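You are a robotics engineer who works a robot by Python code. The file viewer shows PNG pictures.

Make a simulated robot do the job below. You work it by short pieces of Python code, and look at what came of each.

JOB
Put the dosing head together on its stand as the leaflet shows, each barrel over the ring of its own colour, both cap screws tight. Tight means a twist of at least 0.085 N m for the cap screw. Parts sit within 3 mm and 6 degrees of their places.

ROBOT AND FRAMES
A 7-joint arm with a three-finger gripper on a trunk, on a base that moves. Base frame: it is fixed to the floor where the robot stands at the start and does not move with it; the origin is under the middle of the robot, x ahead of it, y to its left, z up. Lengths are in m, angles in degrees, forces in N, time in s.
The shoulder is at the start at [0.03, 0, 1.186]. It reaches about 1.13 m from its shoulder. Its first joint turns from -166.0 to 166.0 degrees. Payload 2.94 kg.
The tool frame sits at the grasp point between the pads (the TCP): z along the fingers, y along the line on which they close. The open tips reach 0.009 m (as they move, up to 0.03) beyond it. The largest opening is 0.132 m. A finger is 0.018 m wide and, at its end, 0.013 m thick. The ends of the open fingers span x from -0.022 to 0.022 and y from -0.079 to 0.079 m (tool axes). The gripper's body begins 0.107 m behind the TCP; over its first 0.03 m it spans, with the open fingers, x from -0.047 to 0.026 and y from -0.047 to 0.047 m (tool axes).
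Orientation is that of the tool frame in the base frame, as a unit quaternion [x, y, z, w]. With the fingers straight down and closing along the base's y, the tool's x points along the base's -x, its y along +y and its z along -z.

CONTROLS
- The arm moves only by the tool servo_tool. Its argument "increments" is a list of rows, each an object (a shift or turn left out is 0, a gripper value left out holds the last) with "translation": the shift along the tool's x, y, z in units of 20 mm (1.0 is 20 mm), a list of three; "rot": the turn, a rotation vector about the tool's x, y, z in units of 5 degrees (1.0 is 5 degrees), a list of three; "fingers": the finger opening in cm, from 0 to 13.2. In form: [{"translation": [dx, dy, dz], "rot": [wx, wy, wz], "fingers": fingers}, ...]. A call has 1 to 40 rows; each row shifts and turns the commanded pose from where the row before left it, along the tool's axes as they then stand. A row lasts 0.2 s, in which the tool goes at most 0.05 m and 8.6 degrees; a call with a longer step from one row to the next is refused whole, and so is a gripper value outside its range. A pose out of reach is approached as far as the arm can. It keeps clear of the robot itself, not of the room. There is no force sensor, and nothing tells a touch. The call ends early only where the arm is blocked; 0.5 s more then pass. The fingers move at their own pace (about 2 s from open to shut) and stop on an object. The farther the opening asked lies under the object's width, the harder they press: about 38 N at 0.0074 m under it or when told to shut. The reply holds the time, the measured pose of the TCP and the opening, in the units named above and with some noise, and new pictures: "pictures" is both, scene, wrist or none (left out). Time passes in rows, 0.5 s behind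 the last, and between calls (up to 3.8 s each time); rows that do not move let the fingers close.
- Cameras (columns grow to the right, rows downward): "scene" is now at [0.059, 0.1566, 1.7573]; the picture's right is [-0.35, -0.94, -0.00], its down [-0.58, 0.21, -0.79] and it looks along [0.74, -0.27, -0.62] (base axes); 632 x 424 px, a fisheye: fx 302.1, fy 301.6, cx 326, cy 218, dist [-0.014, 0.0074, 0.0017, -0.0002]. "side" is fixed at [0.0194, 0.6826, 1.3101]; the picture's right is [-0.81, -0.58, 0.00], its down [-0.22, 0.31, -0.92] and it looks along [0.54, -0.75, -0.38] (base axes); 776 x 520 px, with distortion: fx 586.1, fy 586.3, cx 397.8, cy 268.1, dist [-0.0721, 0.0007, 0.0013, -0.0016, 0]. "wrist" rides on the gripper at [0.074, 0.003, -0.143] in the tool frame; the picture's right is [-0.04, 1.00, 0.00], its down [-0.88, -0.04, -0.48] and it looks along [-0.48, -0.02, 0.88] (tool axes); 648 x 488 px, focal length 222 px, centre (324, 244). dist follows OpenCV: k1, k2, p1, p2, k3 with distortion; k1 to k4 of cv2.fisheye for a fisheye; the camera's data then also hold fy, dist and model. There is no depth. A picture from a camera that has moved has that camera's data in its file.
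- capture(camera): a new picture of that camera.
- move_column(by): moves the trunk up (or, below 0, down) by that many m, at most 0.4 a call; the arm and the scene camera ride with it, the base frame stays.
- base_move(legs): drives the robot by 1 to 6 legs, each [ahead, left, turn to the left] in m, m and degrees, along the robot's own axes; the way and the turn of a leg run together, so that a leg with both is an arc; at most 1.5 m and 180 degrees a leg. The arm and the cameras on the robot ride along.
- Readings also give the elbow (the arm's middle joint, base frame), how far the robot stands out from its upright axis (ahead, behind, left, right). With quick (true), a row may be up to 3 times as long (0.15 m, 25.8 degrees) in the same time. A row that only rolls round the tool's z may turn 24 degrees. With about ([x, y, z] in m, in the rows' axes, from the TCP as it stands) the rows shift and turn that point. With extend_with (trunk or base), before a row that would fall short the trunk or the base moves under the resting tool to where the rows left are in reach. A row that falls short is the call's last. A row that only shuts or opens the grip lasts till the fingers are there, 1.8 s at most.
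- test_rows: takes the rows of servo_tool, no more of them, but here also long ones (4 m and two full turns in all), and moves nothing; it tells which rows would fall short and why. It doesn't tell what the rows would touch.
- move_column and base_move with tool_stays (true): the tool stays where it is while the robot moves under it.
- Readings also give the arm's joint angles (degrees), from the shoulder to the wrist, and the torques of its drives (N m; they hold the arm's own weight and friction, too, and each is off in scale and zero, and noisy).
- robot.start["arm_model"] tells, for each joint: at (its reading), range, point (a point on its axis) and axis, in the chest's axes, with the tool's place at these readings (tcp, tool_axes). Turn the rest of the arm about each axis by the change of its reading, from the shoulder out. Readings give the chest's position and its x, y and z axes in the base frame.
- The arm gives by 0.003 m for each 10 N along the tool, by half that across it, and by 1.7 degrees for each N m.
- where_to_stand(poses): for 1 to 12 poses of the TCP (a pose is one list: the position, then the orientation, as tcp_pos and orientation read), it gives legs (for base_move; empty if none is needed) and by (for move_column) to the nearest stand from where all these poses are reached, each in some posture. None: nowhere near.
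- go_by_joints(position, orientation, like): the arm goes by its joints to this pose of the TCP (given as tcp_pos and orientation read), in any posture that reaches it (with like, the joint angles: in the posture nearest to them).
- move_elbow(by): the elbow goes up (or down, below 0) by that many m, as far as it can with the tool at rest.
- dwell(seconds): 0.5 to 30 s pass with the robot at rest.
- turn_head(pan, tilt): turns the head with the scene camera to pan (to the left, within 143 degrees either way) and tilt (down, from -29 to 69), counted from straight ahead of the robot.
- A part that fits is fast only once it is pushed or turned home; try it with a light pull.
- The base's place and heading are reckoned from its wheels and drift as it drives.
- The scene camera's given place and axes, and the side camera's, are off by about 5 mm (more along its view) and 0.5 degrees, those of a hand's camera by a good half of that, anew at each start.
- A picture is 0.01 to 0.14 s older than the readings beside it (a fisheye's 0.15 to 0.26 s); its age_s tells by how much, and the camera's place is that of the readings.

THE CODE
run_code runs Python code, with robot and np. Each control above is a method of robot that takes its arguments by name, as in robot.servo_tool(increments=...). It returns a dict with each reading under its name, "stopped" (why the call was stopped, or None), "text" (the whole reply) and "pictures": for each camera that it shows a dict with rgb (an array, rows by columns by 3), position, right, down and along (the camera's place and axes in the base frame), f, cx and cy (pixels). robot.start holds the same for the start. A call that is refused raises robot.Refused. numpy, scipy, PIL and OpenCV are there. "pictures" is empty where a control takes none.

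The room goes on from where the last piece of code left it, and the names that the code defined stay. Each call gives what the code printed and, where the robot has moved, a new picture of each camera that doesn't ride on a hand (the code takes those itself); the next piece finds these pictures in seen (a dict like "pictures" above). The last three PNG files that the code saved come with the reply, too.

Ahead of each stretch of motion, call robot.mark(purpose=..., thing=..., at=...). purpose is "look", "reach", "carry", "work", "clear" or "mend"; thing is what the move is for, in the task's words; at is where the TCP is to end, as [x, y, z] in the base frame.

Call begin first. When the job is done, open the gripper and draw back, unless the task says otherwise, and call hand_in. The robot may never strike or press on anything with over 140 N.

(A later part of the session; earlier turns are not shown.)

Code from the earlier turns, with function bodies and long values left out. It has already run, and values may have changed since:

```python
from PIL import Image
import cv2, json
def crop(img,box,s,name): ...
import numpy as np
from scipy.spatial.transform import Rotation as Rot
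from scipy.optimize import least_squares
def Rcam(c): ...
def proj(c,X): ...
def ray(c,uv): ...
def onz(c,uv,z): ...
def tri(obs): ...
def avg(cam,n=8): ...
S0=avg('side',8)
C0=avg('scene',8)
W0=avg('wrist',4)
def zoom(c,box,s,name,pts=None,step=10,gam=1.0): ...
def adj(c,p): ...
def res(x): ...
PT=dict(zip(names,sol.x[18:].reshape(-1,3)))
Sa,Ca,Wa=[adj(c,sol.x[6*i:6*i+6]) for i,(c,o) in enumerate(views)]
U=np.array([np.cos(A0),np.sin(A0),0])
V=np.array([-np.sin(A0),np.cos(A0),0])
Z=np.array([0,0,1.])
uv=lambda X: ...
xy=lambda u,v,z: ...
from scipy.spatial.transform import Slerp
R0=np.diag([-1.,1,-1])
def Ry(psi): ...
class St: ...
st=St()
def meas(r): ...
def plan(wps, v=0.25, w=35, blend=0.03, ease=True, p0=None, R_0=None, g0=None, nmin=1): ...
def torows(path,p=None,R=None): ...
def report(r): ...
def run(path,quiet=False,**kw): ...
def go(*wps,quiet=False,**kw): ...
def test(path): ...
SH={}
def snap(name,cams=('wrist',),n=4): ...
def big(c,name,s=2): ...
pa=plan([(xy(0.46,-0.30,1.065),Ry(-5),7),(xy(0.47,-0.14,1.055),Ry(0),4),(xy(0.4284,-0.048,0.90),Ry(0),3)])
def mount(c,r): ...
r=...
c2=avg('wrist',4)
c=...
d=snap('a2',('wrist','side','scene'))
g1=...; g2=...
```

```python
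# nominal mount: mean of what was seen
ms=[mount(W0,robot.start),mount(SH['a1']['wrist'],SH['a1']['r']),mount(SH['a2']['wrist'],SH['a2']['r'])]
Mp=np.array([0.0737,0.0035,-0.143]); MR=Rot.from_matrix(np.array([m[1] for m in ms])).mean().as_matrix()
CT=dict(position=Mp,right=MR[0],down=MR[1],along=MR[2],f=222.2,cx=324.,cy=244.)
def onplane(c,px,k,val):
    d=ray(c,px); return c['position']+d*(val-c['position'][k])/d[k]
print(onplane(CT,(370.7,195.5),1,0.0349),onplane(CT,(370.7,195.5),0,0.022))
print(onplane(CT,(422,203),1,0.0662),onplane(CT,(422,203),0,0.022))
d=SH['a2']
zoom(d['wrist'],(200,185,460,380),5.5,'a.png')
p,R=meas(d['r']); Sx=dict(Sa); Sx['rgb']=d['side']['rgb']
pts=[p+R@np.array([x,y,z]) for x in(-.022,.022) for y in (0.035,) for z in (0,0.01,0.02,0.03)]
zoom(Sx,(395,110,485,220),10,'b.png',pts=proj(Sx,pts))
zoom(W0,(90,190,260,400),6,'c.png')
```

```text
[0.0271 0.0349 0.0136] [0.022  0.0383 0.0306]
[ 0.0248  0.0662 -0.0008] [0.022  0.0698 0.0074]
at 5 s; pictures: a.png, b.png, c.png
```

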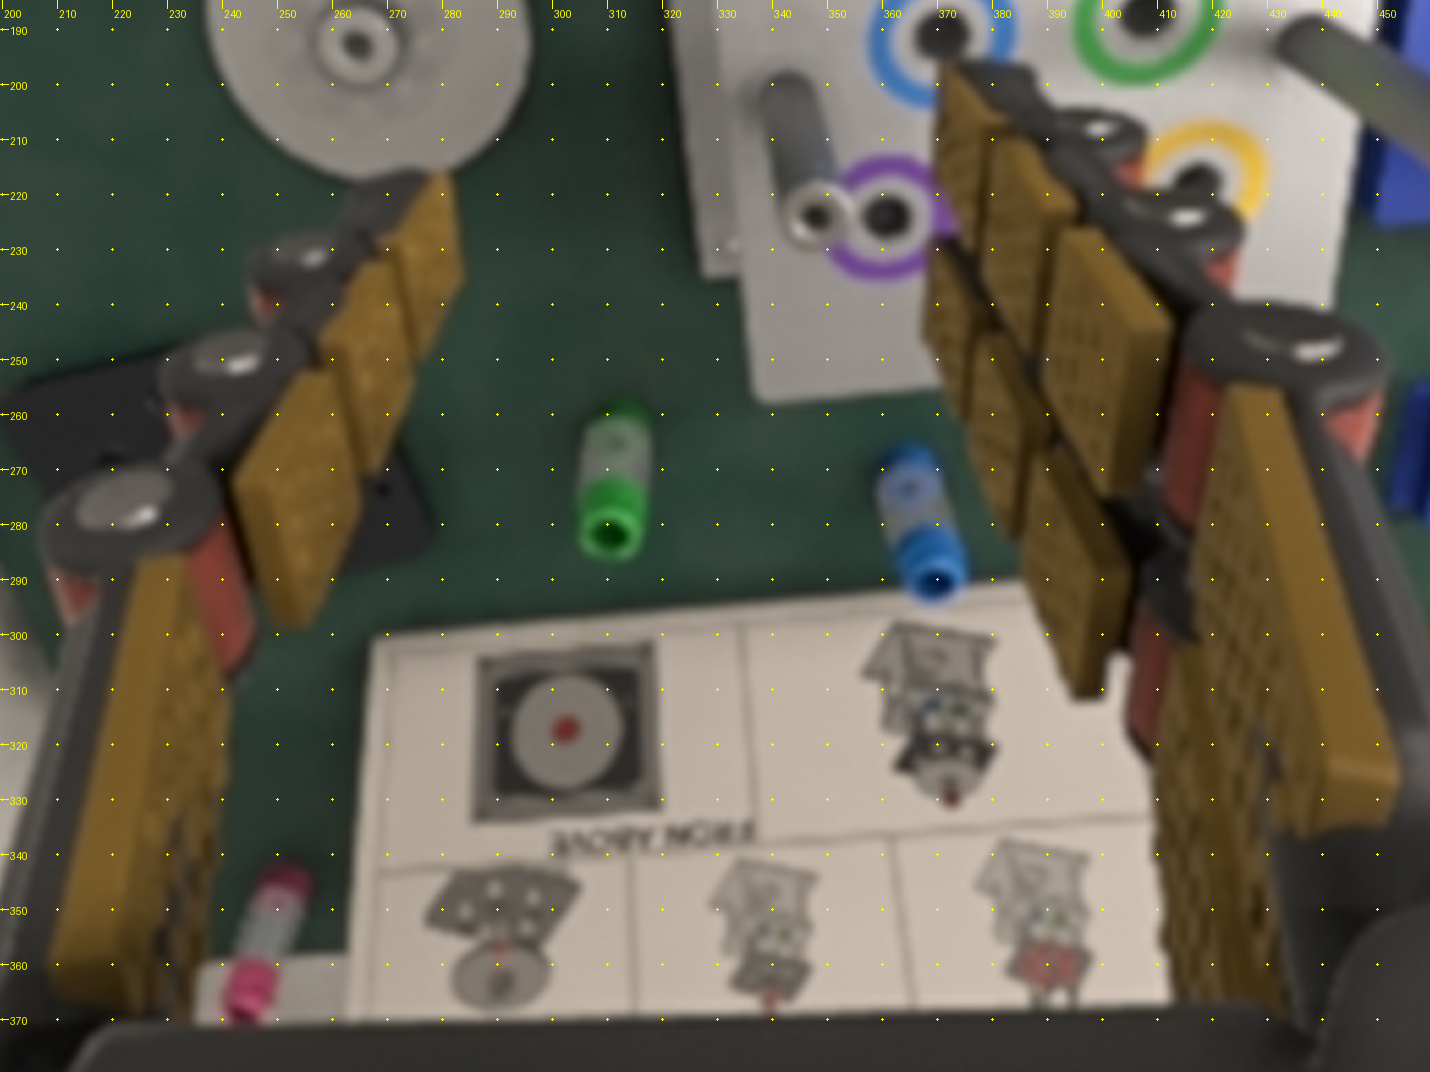

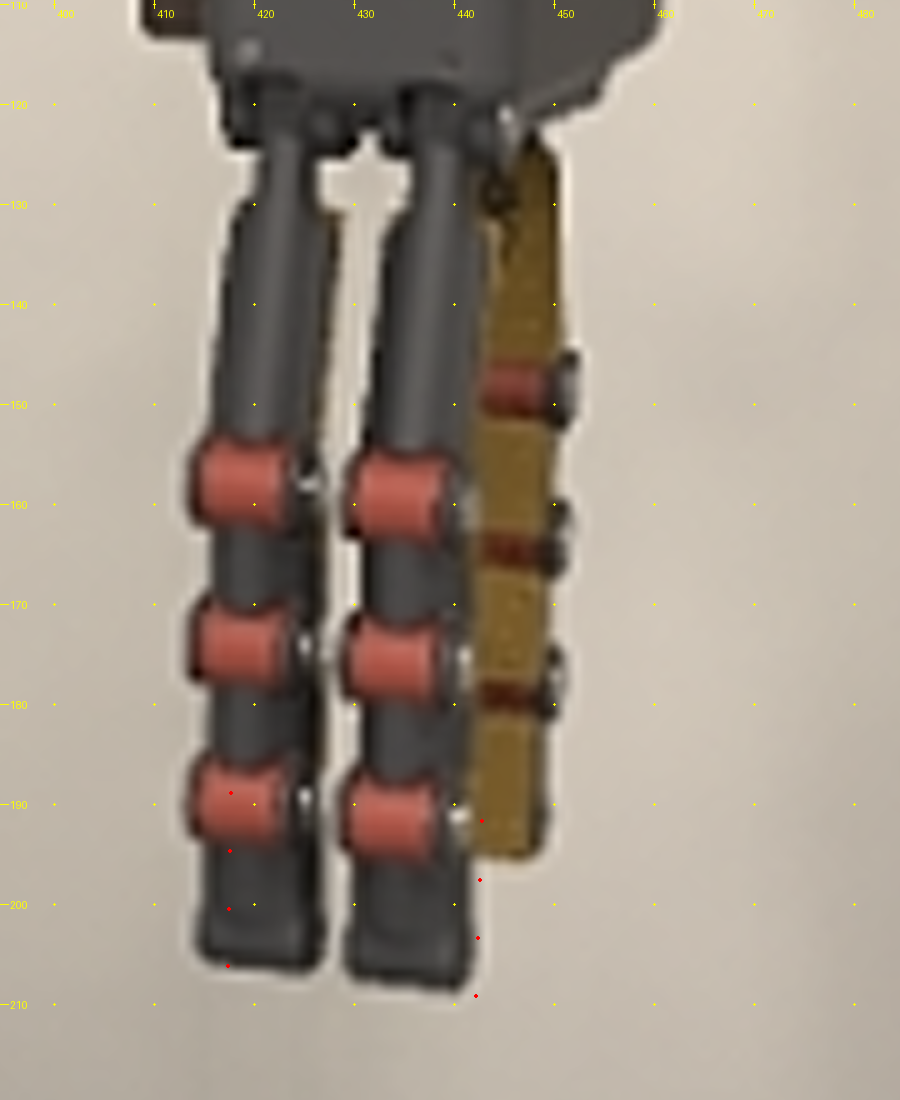

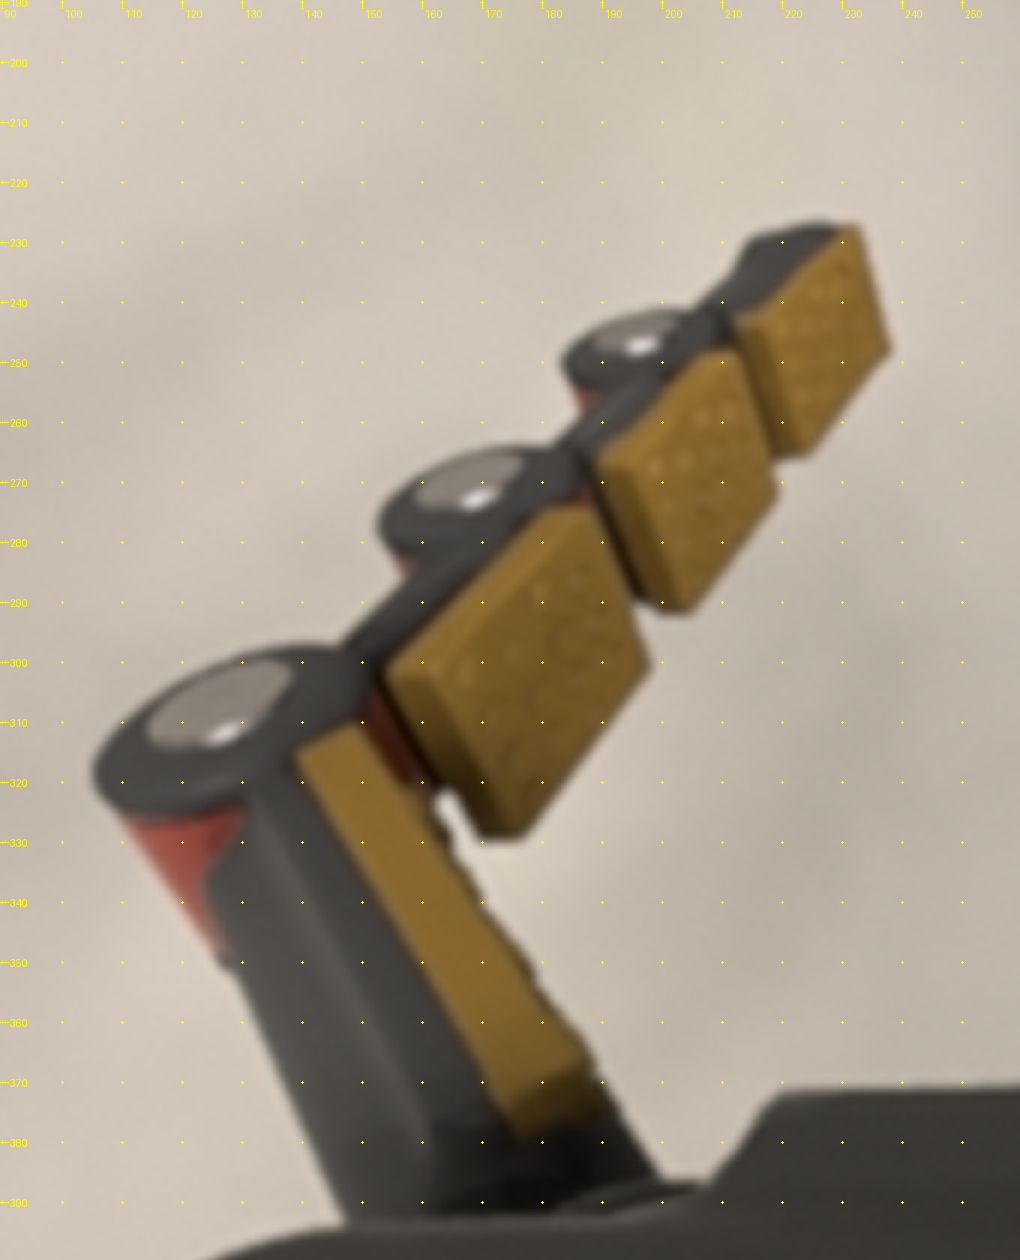

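```python
r=go((xy(0.45,-0.15,1.055),Ry(-1),4),(xy(0.435,-0.075,1.0),Ry(0),3.0),v=0.2)
def settle(t=0.5):
    r=robot.dwell(seconds=t); st.last=r; report(r); return r
settle()
d=snap('b',('wrist','side')); big(d['wrist'],'a.png'); print(mount(d['wrist'],d['r'])[0])
```

```text
t=7.9 uvz [ 435.3  -70.8 1003.2] err [0.3 4.2 3.2] rot [-0.26 -0.19 -0.12] gap 0.0309 q [-8.6, -3.0, 31.8, 115.7, -0.2, 35.1, -8.6] tq [-0.37, -16.8, -18.36, -8.69, -0.13, -0.11, 0.16] 
t=8.4 uvz [ 435.4  -70.7 1003. ] err [0.4 4.3 3. ] rot [-0.24 -0.08 -0.12] gap 0.0309 q [-8.6, -2.9, 31.8, 115.7, -0.2, 35.2, -8.6] tq [0.17, -17.39, -18.11, -8.59, -0.1, -0.15, 0.09] 
[ 0.0731  0.0022 -0.1431]
at 8 s; pictures: scene, side, a.png
```

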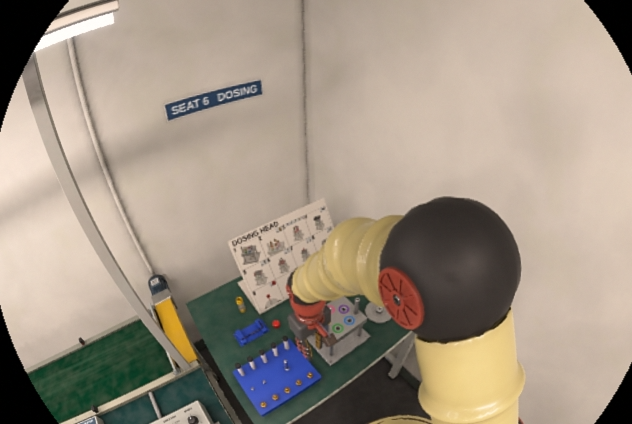

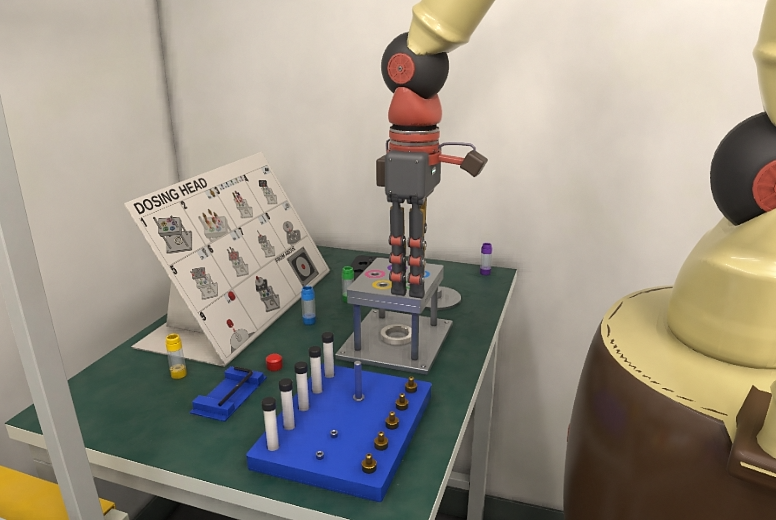

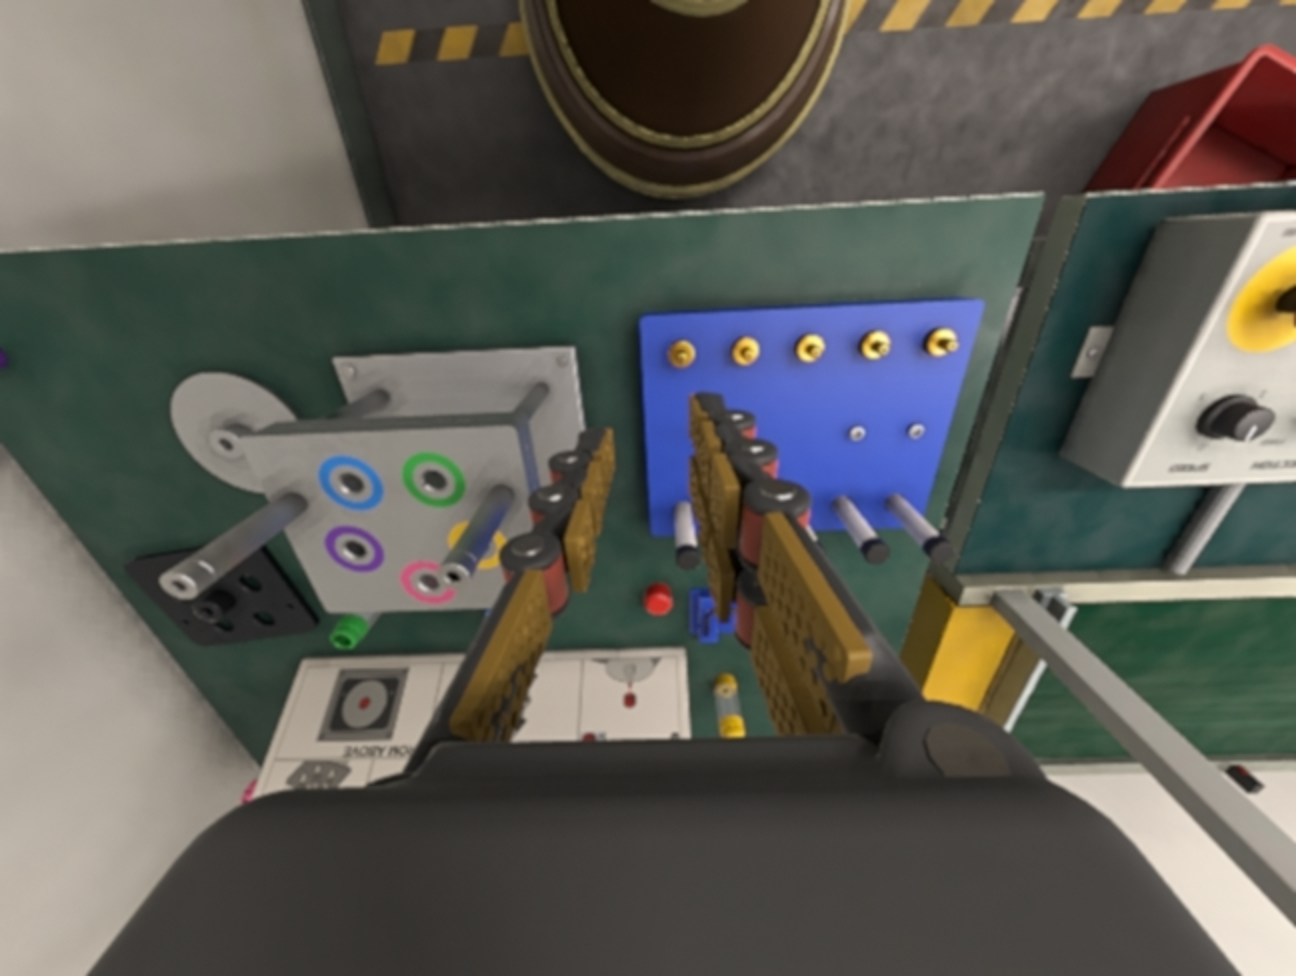

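```python
from scipy.ndimage import map_coordinates, gaussian_filter, gaussian_filter1d
def samp(img,px):
    return np.stack([map_coordinates(img[:,:,k],[px[...,1],px[...,0]],order=3,mode='nearest',prefilter=False) for k in range(img.shape[2])],-1)
from scipy.ndimage import spline_filter
def prep(c):
    if '_f' not in c or c.get('_id')!=id(c['rgb']):
        c['_f']=np.stack([spline_filter(c['rgb'][:,:,k].astype(float),3) for k in range(3)],-1); c['_id']=id(c['rgb'])
    return c['_f']
def circ(X,r,a,ax=None):
    if ax is None: e1,e2=U,V
    else:
        e1=U-ax*(U@ax); e1/=np.linalg.norm(e1); e2=np.cross(ax,e1)
    return X+r*(np.outer(np.cos(a),e1)+np.outer(np.sin(a),e2))
def edges(c,X,r,a,w,cdir,ax=None):
    img=prep(c); p=proj(c,circ(X,r,a,ax)); t=proj(c,circ(X,r,a+1e-3,ax))-p; n=np.stack([t[:,1],-t[:,0]],1); n/=np.linalg.norm(n,axis=1)[:,None]
    n*=np.sign(np.sum(n*(p-proj(c,X)),1))[:,None]
    s=np.arange(-w,w+1e-6,0.1); prof=samp(img,p[:,None,:]+s[None,:,None]*n[:,None,:])
    g=gaussian_filter1d(prof,3,axis=1,order=1,mode='nearest')*10
    if cdir is None: g=np.linalg.norm(g,axis=2)
    else: g=g@(np.array(cdir,float)/np.linalg.norm(cdir))
    k=np.argmax(g,1); ok=(k>2)&(k<len(s)-3); k=np.clip(k,1,len(s)-2); i=np.arange(len(a))
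    y0,y1,y2=g[i,k-1],g[i,k],g[i,k+1]; off=np.clip(0.5*(y0-y2)/(y0-2*y1+y2-1e-9),-1,1)
    e=p+(s[k]+0.1*off)[:,None]*n
    ok&=(e[:,0]>1)&(e[:,0]<img.shape[1]-2)&(e[:,1]>1)&(e[:,1]<img.shape[0]-2)
    return e,n,y1,ok
def fitc(c,X,r,cdir=None,w=(3,2,1.5),arc=(0,360),n=72,fixr=False,ming=0.35,mask=None,ax=None):
    # horizontal circle at height X[2]; returns centre, radius, centre pixel, rms, count, edge points
    X=np.array(X,float); a=np.radians(np.concatenate([np.arange(*ar,360/n) for ar in (arc if isinstance(arc,list) else [arc])]))
    for ww in w:
        e,nn,g,ok=edges(c,X,r,a,ww,cdir,ax)
        if mask is not None: ok&=mask(e)
        if ok.sum()<6: return None
        ok&=g>ming*np.percentile(g[ok],70)
        if ok.sum()<6: return None
        def f(x):
            return np.r_[np.sum((proj(c,circ(X+np.r_[x[:2],0]*1e-3,r+x[2]*1e-3,a[ok],ax))-e[ok])*nn[ok],1),x[2]*(1e3 if fixr else 0.05)]
        s=least_squares(f,np.zeros(3),loss='cauchy',f_scale=0.25 if ww<2.5 else 0.6); X=X+np.r_[s.x[:2],0]*1e-3; r=r+s.x[2]*1e-3
    rr=s.fun[:-1]; inl=np.abs(rr)<0.5
    return dict(X=X,r=r,px=proj(c,X)[0],rms=float(np.sqrt(np.mean(rr[inl]**2))) if inl.any() else 9,n=int(inl.sum()),e=e[ok][inl])
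def pf(nm,f):
    print(nm,None if f is None else '%s r=%.2f rms=%.2f n=%d px=%s'%(np.round(uv(f['X'])*1000,2),f['r']*1000,f['rms'],f['n'],np.round(f['px'],2)))
COL=dict(hp=(200,90,130),hy=(225,180,60),hg=(70,145,70),hb=(60,125,190),hv=(110,60,140))
def cd(k):
    v=np.array([150,147,142.])-np.array(COL[k]); return v-0.7*v.mean()
for nm,c in [('a2',SH['a2']['wrist']),('b',SH['b']['wrist']),('S',Sa)]:
    E=[]
    for k in COL:
        f=fitc(c,PT[k],0.0165,cd(k),w=(4,2.5,1.5)); pf(nm+k+'o',f)
        if f: 
            E+=list(f['e']); f2=fitc(c,f['X'],0.011,-cd(k),w=(2,1.5)); pf(nm+k+'i',f2)
            if f2: E+=list(f2['e'])
    if nm=='b': zoom(c,(60,160,310,330),6,'a.png',pts=E)
zoom(SH['b']['wrist'],(310,140,500,300),8,'b.png')
zoom(SH['b']['wrist'],(55,255,195,335),10,'c.png',gam=0.5)
```

```text
a2hpo [ 544.39 -216.39  925.49] r=16.02 rms=0.21 n=13 px=[386.93 239.57]
a2hpi [ 543.66 -218.59  925.49] r=11.40 rms=0.24 n=36 px=[385.39 239.28]
a2hyo [ 516.97 -176.64  925.47] r=17.46 rms=0.10 n=37 px=[416.66 218.94]
a2hyi [ 516.37 -176.02  925.47] r=11.52 rms=0.08 n=42 px=[417.16 218.49]
a2hgo [ 471.56 -191.03  925.44] r=17.11 rms=0.06 n=72 px=[408.18 187.17]
a2hgi [ 471.5  -190.99  925.44] r=11.96 rms=0.06 n=72 px=[408.22 187.12]
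a2hbo [ 471.55 -238.44  925.4 ] r=17.14 rms=0.07 n=59 px=[370.76 191.39]
a2hbi [ 471.5  -238.52  925.4 ] r=11.80 rms=0.06 n=60 px=[370.7  191.36]
a2hvo [ 516.58 -253.39  925.08] r=17.10 rms=0.16 n=43 px=[360.36 224.51]
a2hvi [ 516.65 -253.05  925.08] r=11.80 rms=0.11 n=61 px=[360.6  224.53]
bhpo [ 544.29 -217.59  925.49] r=17.47 rms=0.15 n=59 px=[213.98 291.15]
bhpi [ 544.07 -217.56  925.49] r=11.25 rms=0.16 n=59 px=[213.96 291.02]
bhyo [ 516.32 -179.41  925.47] r=17.39 rms=0.21 n=35 px=[238.53 272.24]
bhyi [ 516.03 -179.87  925.47] r=11.73 rms=0.24 n=35 px=[238.1  272.07]
bhgo [ 471.35 -194.    925.44] r=17.08 rms=0.07 n=72 px=[216.51 239.87]
bhgi [ 471.42 -193.91  925.44] r=11.81 rms=0.09 n=72 px=[216.6  239.93]
bhbo [ 471.45 -241.18  925.4 ] r=17.21 rms=0.07 n=72 px=[175.18 241.52]
bhbi [ 471.47 -241.2   925.4 ] r=11.64 rms=0.06 n=72 px=[175.18 241.54]
bhvo [ 516.56 -255.97  925.08] r=17.14 rms=0.08 n=72 px=[176.88 274.36]
bhvi [ 516.56 -255.97  925.08] r=11.73 rms=0.08 n=72 px=[176.87 274.36]
Shpo [ 545.34 -215.42  925.49] r=17.64 rms=0.29 n=67 px=[374.55 273.39]
Shpi [ 545.14 -214.88  925.49] r=10.10 rms=0.16 n=72 px=[374.55 273.52]
Shyo [ 517.36 -177.32  925.47] r=17.63 rms=0.28 n=72 px=[382.56 284.09]
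Shyi [ 517.4  -177.52  925.47] r=10.44 rms=0.21 n=72 px=[382.58 284.04]
Shgo [ 472.69 -191.97  925.44] r=17.64 rms=0.25 n=60 px=[411.25 284.13]
Shgi [ 472.14 -191.3   925.44] r=11.00 rms=0.18 n=65 px=[411.46 284.33]
Shbo [ 472.81 -239.21  925.4 ] r=17.64 rms=0.24 n=72 px=[419.2  273.48]
Shbi [ 472.62 -238.95  925.4 ] r=10.49 rms=0.14 n=72 px=[419.26 273.55]
Shvo [ 518.   -254.25  925.08] r=17.50 rms=0.11 n=52 px=[396.83 267.33]
Shvi [ 517.45 -254.16  925.08] r=11.57 rms=0.08 n=37 px=[397.11 267.38]
at 8 s; pictures: a.png, b.png, c.png
```

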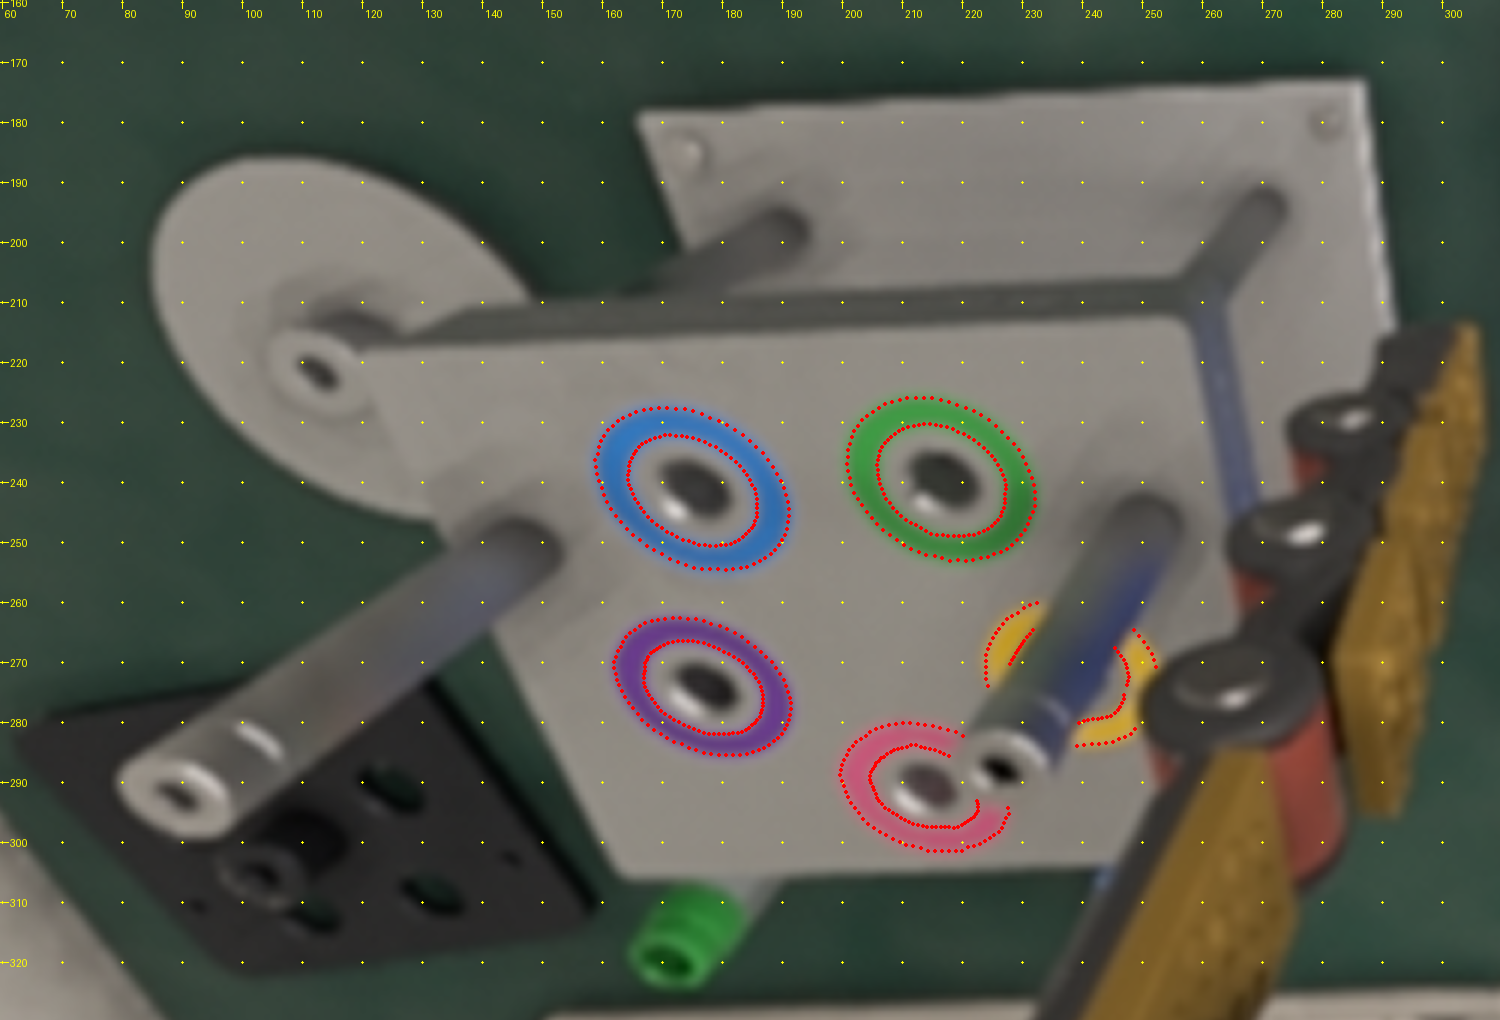

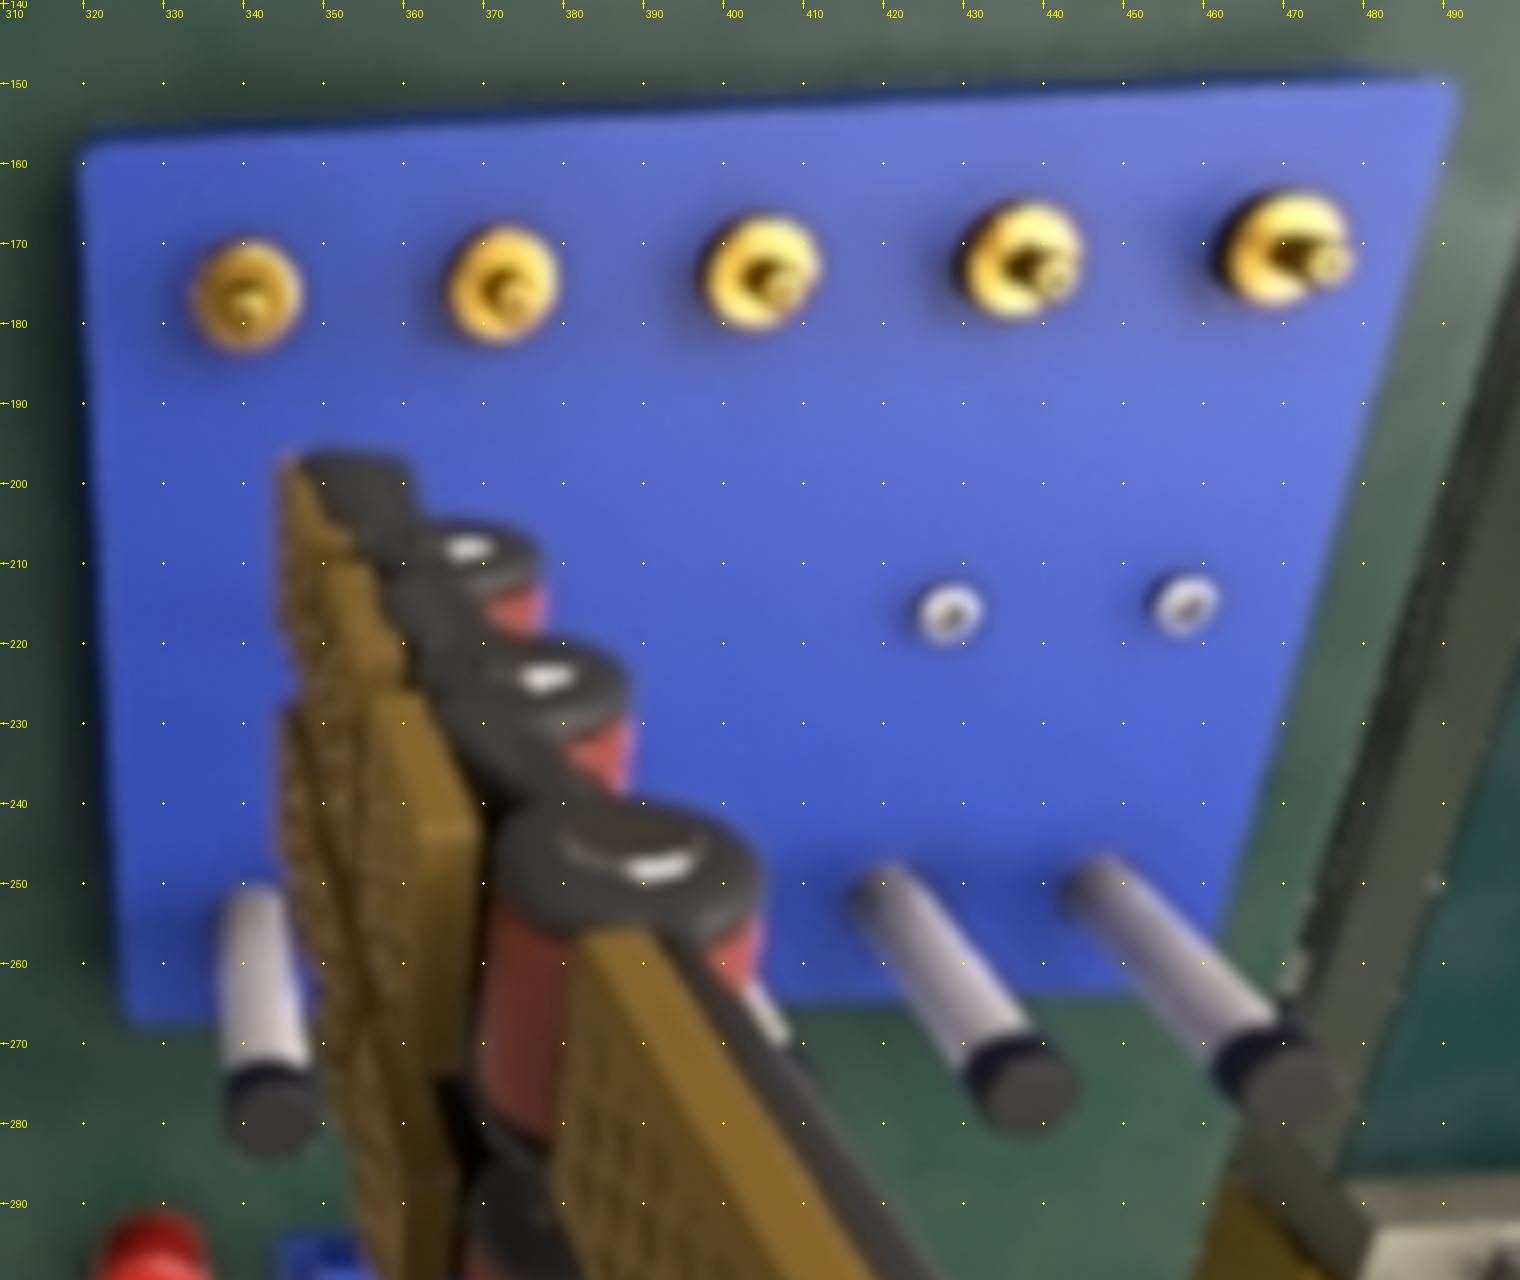

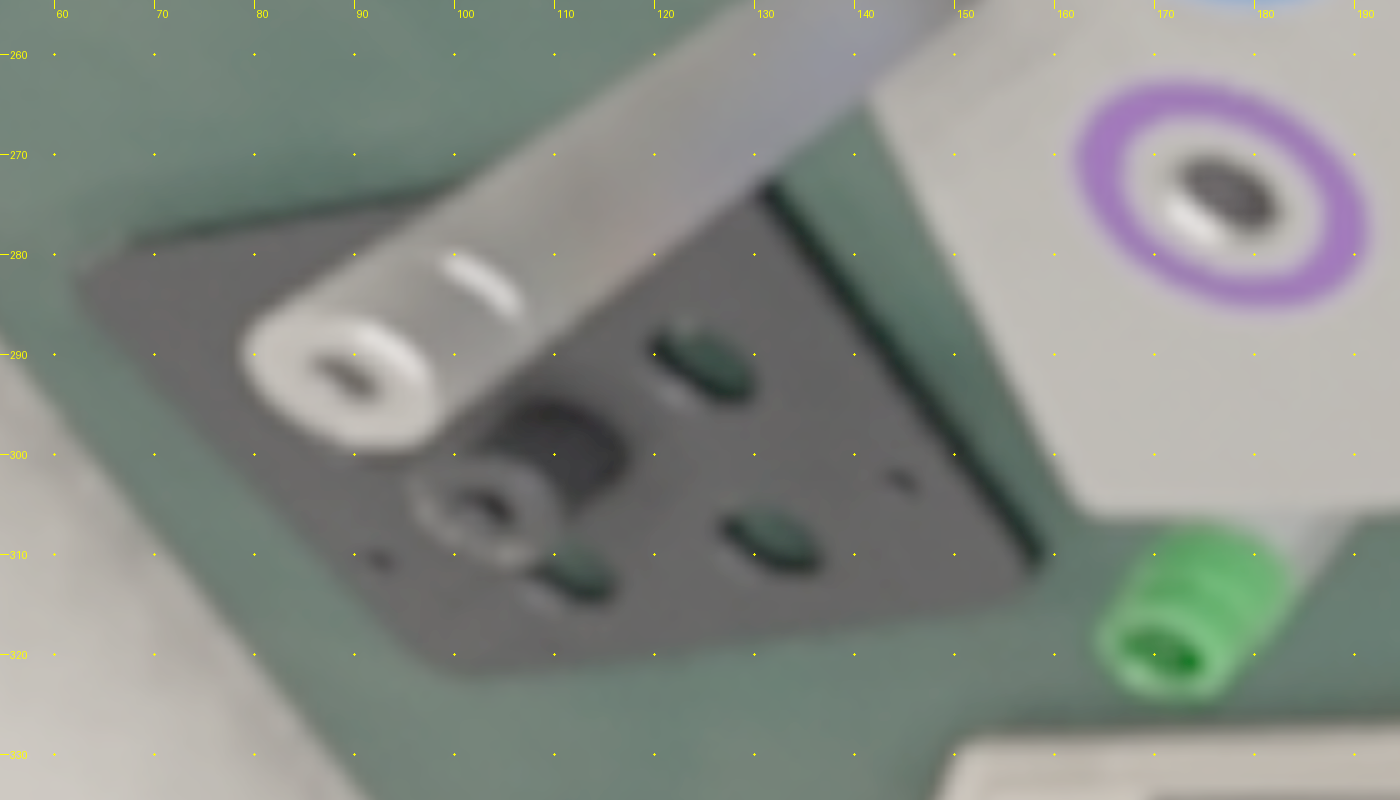

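```python
from scipy.spatial import ConvexHull
def hullpts(c,X,prof,ax=None,sp=1.0):
    axv=Z if ax is None else ax
    a=np.radians(np.arange(0,360,4.)); P=[];Q=[]
    for r,dz in prof:
        P.append(circ(X+axv*dz,r,a,ax)); Q.append(circ(np.zeros(3),1,a,ax))
    P=np.concatenate(P);Q=np.concatenate(Q); px=proj(c,P); h=ConvexHull(px).vertices; h=np.r_[h,h[0]]
    L=np.r_[0,np.cumsum(np.linalg.norm(np.diff(px[h],axis=0),axis=1))]; s=np.arange(0,L[-1],sp)
    ip=lambda A,s:np.stack([np.interp(s%L[-1],L,A[h][:,k]) for k in range(A.shape[1])],1)
    t=ip(px,s+.3)-ip(px,s-.3); n=np.stack([t[:,1],-t[:,0]],1); n/=np.linalg.norm(n,axis=1)[:,None]
    n*=np.sign(np.sum(n*(ip(px,s)-px.mean(0)),1))[:,None]
    return ip(P,s)-X,ip(Q,s),n
def edge_at(c,p,n,w,cdir):
    img=prep(c); s=np.arange(-w,w+1e-6,0.1); prof=samp(img,p[:,None,:]+s[None,:,None]*n[:,None,:])
    g=gaussian_filter1d(prof,3,axis=1,order=1,mode='nearest')*10
    g=np.linalg.norm(g,axis=2) if cdir is None else g@(np.array(cdir,float)/np.linalg.norm(cdir))
    k=np.argmax(g,1); ok=(k>2)&(k<len(s)-3); k=np.clip(k,1,len(s)-2); i=np.arange(len(p))
    y0,y1,y2=g[i,k-1],g[i,k],g[i,k+1]; off=np.clip(0.5*(y0-y2)/(y0-2*y1+y2-1e-9),-1,1)
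    e=p+(s[k]+0.1*off)[:,None]*n
    ok&=(e[:,0]>1)&(e[:,0]<img.shape[1]-2)&(e[:,1]>1)&(e[:,1]<img.shape[0]-2)
    return e,y1,ok
def fith(c,X,prof,cdir=None,w=(3,2,1.5),fixr=False,ming=0.35,mask=None,ax=None,sel=None,sp=0.7):
    X=np.array(X,float); dr=0
    for ww in w:
        D,Q,nn=hullpts(c,X,[(r+dr,z) for r,z in prof],ax,sp); e,g,ok=edge_at(c,proj(c,X+D),nn,ww,cdir)
        if mask is not None: ok&=mask(e)
        if sel is not None: ok&=sel(D,nn)
        if ok.sum()<6: return None
        ok&=g>ming*np.percentile(g[ok],70)
        if ok.sum()<6: return None
        def f(x): return np.r_[np.sum((proj(c,X+np.r_[x[:2],0]*1e-3+D[ok]+Q[ok]*x[2]*1e-3)-e[ok])*nn[ok],1),x[2]*(1e3 if fixr else 0.05)]
        s=least_squares(f,np.zeros(3),loss='cauchy',f_scale=0.25 if ww<2.5 else 0.6); X=X+np.r_[s.x[:2],0]*1e-3; dr+=s.x[2]*1e-3
    rr=s.fun[:-1]; inl=np.abs(rr)<0.5
    return dict(X=X,r=prof[0][0]+dr,px=proj(c,X)[0],rms=float(np.sqrt(np.mean(rr[inl]**2))) if inl.any() else 9,n=int(inl.sum()),e=e[ok][inl])
for i in range(5): PT['Nc%d'%(i+1)]=xy(0.4284,-0.048+0.0441*i,0.8315)
Sa['rgb']=S0['rgb']
OB={k:{} for k in ['S','start','a2','b']}; CM={'S':Sa,'start':Wa,'a2':SH['a2']['wrist'],'b':SH['b']['wrist']}
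def ringobs(c,k,X=None,minn=55):
    f=fitc(c,PT[k] if X is None else X,0.0171,cd(k),w=(4,2.5,1.5))
    if f is None or f['n']<minn or f['rms']>(0.3 if c.get('model') else 0.13): return None
    return f
for v,c in CM.items():
    E=[]
    for k in COL:
        f=ringobs(c,k)
        if f: OB[v][k]=(f['px'],0.08 if v!='S' else 0.12); E+=list(f['e'])
    for i in range(5):
        k='Nc%d'%(i+1)
        if not(8<proj(c,PT[k])[0][0]<c['rgb'].shape[1]-10): continue
        f=fith(c,PT[k],[(0.009,-0.0005),(0.009,-0.008)],(-1,-0.3,1.3),w=(3,2,1.5)); pf(v+k,f)
        if f and f['n']>30: OB[v][k]=(f['px'],0.15); E+=list(f['e'])
    if v=='S': zoom(c,(350,365,430,480),10,'a.png',pts=E)
    if v=='b': zoom(c,(325,155,490,195),9,'b.png',pts=E)
    if v=='a2': zoom(c,(470,100,635,145),9,'c.png',pts=E)
```

```text
SNc1 [428.99 -48.16 831.5 ] r=8.70 rms=0.20 n=49 px=[410.6  384.37]
SNc2 [428.8   -4.05 831.5 ] r=8.78 rms=0.19 n=53 px=[401.54 401.22]
SNc3 [428.44  40.09 831.5 ] r=8.77 rms=0.24 n=54 px=[391.71 419.73]
SNc4 [428.33  84.38 831.5 ] r=8.82 rms=0.19 n=59 px=[380.65 440.13]
SNc5 [427.99 128.41 831.5 ] r=8.88 rms=0.22 n=59 px=[368.65 462.6 ]
startNc1 [431.58 -44.62 831.5 ] r=8.05 rms=0.21 n=35 px=[560.43 163.48]
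startNc2 [432.29   2.51 831.5 ] r=8.58 rms=0.20 n=36 px=[588.34 154.87]
startNc3 [432.19  47.04 831.5 ] r=8.49 rms=0.24 n=38 px=[615.72 146.02]
a2Nc1 [428.54 -42.81 831.5 ] r=8.46 rms=0.20 n=46 px=[488.64 131.83]
a2Nc2 [428.51   2.84 831.5 ] r=8.57 rms=0.20 n=46 px=[520.04 127.9 ]
a2Nc3 [428.58  47.97 831.5 ] r=8.63 rms=0.15 n=49 px=[551.51 124.04]
a2Nc4 [428.63  92.35 831.5 ] r=8.44 rms=0.21 n=50 px=[582.92 120.17]
a2Nc5 [428.64 134.08 831.5 ] r=8.63 rms=0.23 n=43 px=[612.9  116.45]
bNc1 [428.61 -49.15 831.5 ] r=8.47 rms=0.18 n=59 px=[340.39 177.25]
bNc2 [428.59  -4.46 831.5 ] r=8.37 rms=0.22 n=59 px=[372.82 175.78]
bNc3 [428.55  40.41 831.5 ] r=8.29 rms=0.25 n=56 px=[405.61 174.28]
bNc4 [428.39  85.36 831.5 ] r=8.30 rms=0.23 n=56 px=[438.72 172.68]
bNc5 [428.45 130.88 831.5 ] r=8.41 rms=0.22 n=48 px=[472.48 171.21]
at 8 s; pictures: a.png, c.png, b.png
```

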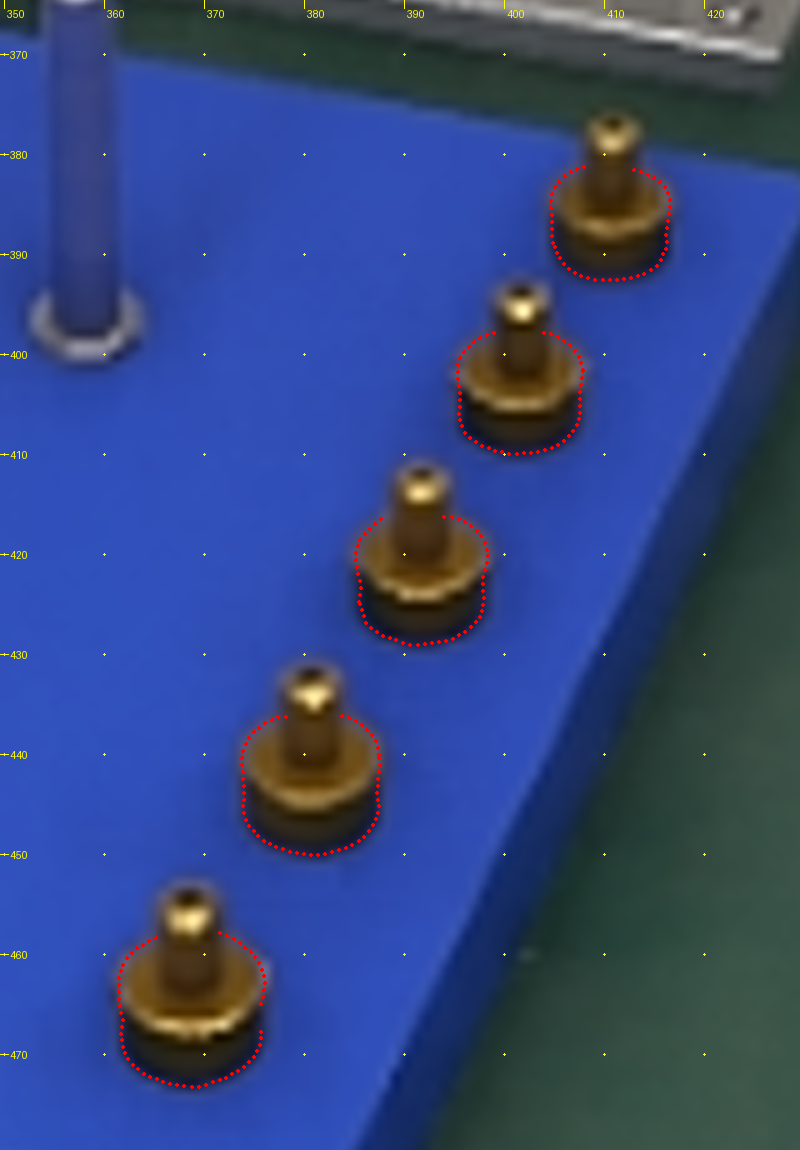

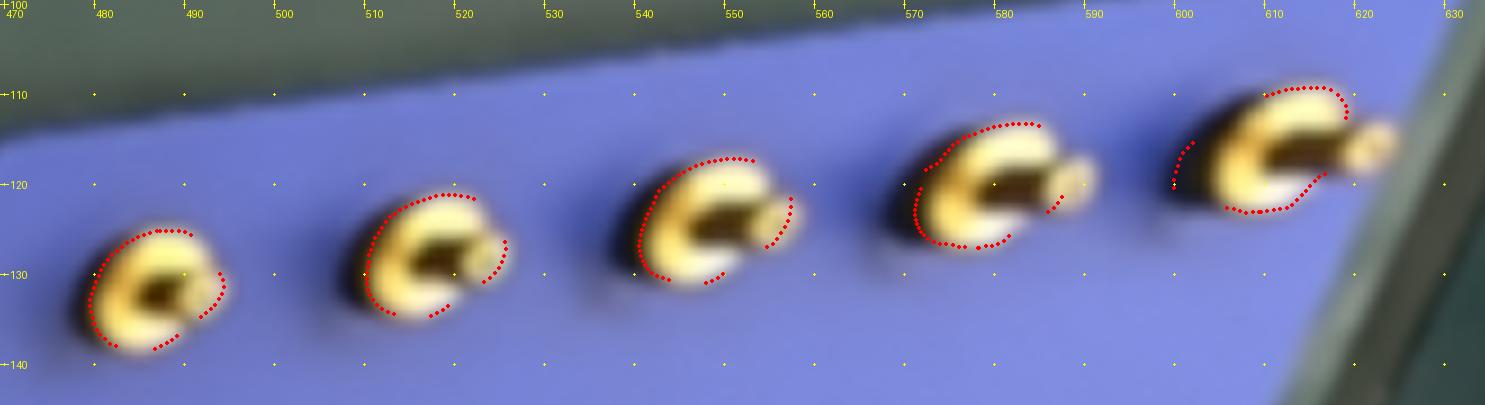

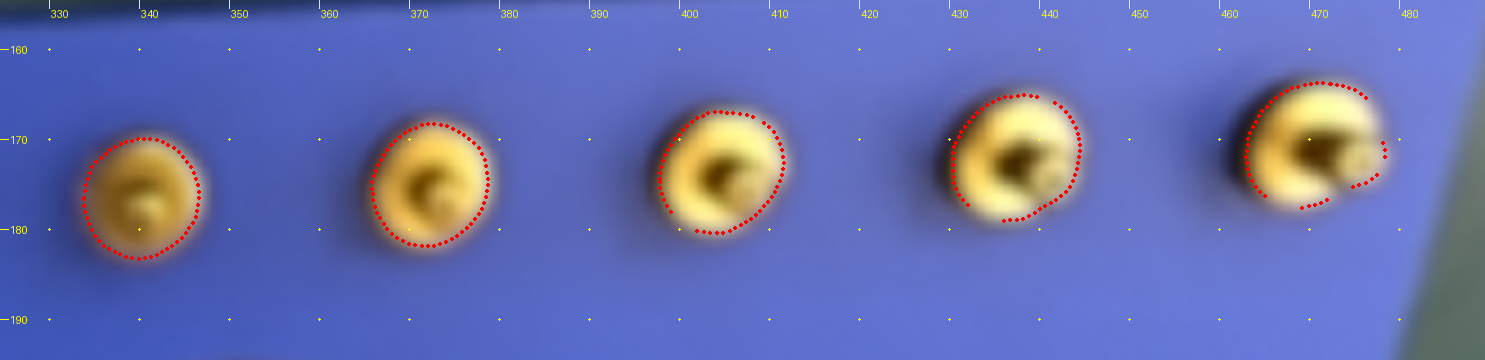

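```python
def segmask(c,A,B,rad):
    a,b=proj(c,[A,B]); dep=(A-c['position'])@c['along']; rp=rad*c['f']/dep+1.5
    def m(e):
        t=np.clip((e-a)@(b-a)/((b-a)@(b-a)+1e-9),0,1); return np.linalg.norm(e-(a+t[:,None]*(b-a)),axis=1)>rp
    return m
def noztop(c,X,w=(2.5,1.5,1.2)):
    f=fitc(c,X,0.0087,(-1,-0.3,0.2),w=w,mask=segmask(c,X,X+Z*0.012,0.0038))
    if f: f=fitc(c,f['X'],f['r'],(-1,-0.3,0.2),w=(1.2,),mask=segmask(c,f['X'],f['X']+Z*0.012,0.0038))
    return f
PT['dtop']=xy(0.4858,-0.407,0.8075)
for v,c in CM.items():
    E=[]
    if v!='S':
        for i in range(5):
            k='Nc%d'%(i+1); OB[v].pop(k,None)
            if not(8<proj(c,PT[k])[0][0]<c['rgb'].shape[1]-10): continue
            f=noztop(c,PT[k]); pf(v+k,f)
            if f and f['n']>30: OB[v][k]=(f['px'],0.15); E+=list(f['e'])
        for k,r_,cdr in [('s1',0.0045,(-1,-1,0)),('s2',0.0045,(-1,-1,0)),('sp',0.0045,(-1,-1,0)),('dtop',0.05,(-1,-1,-1))]:
            if not(8<proj(c,PT[k])[0][0]<c['rgb'].shape[1]-10): continue
            f=fitc(c,PT[k],r_,cdr,w=(5,3,1.5) if k=='dtop' else (2.5,2,1.5)); pf(v+k,f)
            if f and f['n']>40 and (v,k)!=('b','sp'): OB[v][k]=(f['px'],0.15); E+=list(f['e'])
    if v=='b': zoom(c,(60,150,490,330),3.5,'b.png',pts=E)
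    if v=='a2': zoom(c,(220,100,635,245),3.6,'c.png',pts=E)
zoom(CM['b'],(300,280,380,345),12,'a.png')
```

```text
startNc1 [429.4  -48.43 831.5 ] r=9.03 rms=0.22 n=54 px=[558.37 163.06]
startNc2 [429.27  -4.24 831.5 ] r=8.95 rms=0.20 n=52 px=[584.57 154.55]
startNc3 [428.85  39.58 831.5 ] r=8.65 rms=0.24 n=53 px=[611.5  145.67]
starts1 [494.84  84.51 829.03] r=5.62 rms=0.25 n=64 px=[628.45 171.66]
startsp [495.32  -3.08 882.51] r=4.97 rms=0.24 n=64 px=[607.62 194.61]
startdtop [ 485.16 -407.54  807.5 ] r=53.25 rms=0.09 n=72 px=[378.08 238.75]
a2Nc1 [428.19 -45.99 831.5 ] r=8.91 rms=0.14 n=58 px=[486.52 131.84]
a2Nc2 [428.18  -1.42 831.5 ] r=8.86 rms=0.17 n=57 px=[517.15 128.03]
a2Nc3 [428.12  43.1  831.5 ] r=8.88 rms=0.19 n=56 px=[548.2  124.12]
a2Nc4 [427.96  87.57 831.5 ] r=8.85 rms=0.21 n=55 px=[579.71 120.08]
a2Nc5 [427.86 132.08 831.5 ] r=8.75 rms=0.20 n=52 px=[611.72 116.02]
a2s1 [493.8   87.86 829.03] r=5.41 rms=0.24 n=72 px=[560.84 165.93]
a2s2 [493.74 132.05 829.36] r=5.40 rms=0.24 n=72 px=[589.73 162.65]
a2sp [493.67  -1.11 882.51] r=4.61 rms=0.15 n=67 px=[530.69 179.64]
a2dtop [ 483.38 -405.14  807.5 ] r=52.81 rms=0.13 n=67 px=[266.67 190.51]
bNc1 [427.91 -49.17 831.5 ] r=9.10 rms=0.20 n=72 px=[340.37 176.73]
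bNc2 [427.96  -4.74 831.5 ] r=8.86 rms=0.12 n=62 px=[372.63 175.32]
bNc3 [427.8   39.37 831.5 ] r=8.83 rms=0.11 n=59 px=[404.92 173.76]
bNc4 [427.65  83.55 831.5 ] r=8.83 rms=0.12 n=59 px=[437.49 172.18]
bNc5 [427.64 127.75 831.5 ] r=8.76 rms=0.21 n=58 px=[470.31 170.7 ]
bs1 [493.29  83.77 829.03] r=5.53 rms=0.15 n=72 px=[428.32 216.48]
bs2 [493.26 127.84 829.36] r=5.49 rms=0.14 n=72 px=[457.87 215.36]
bsp [492.18  -4.25 882.51] r=7.85 rms=0.26 n=31 px=[377.42 233.4 ]
bdtop [ 483.39 -406.92  807.5 ] r=52.77 rms=0.07 n=50 px=[120.99 218.1 ]
at 8 s; pictures: c.png, b.png, a.png
```

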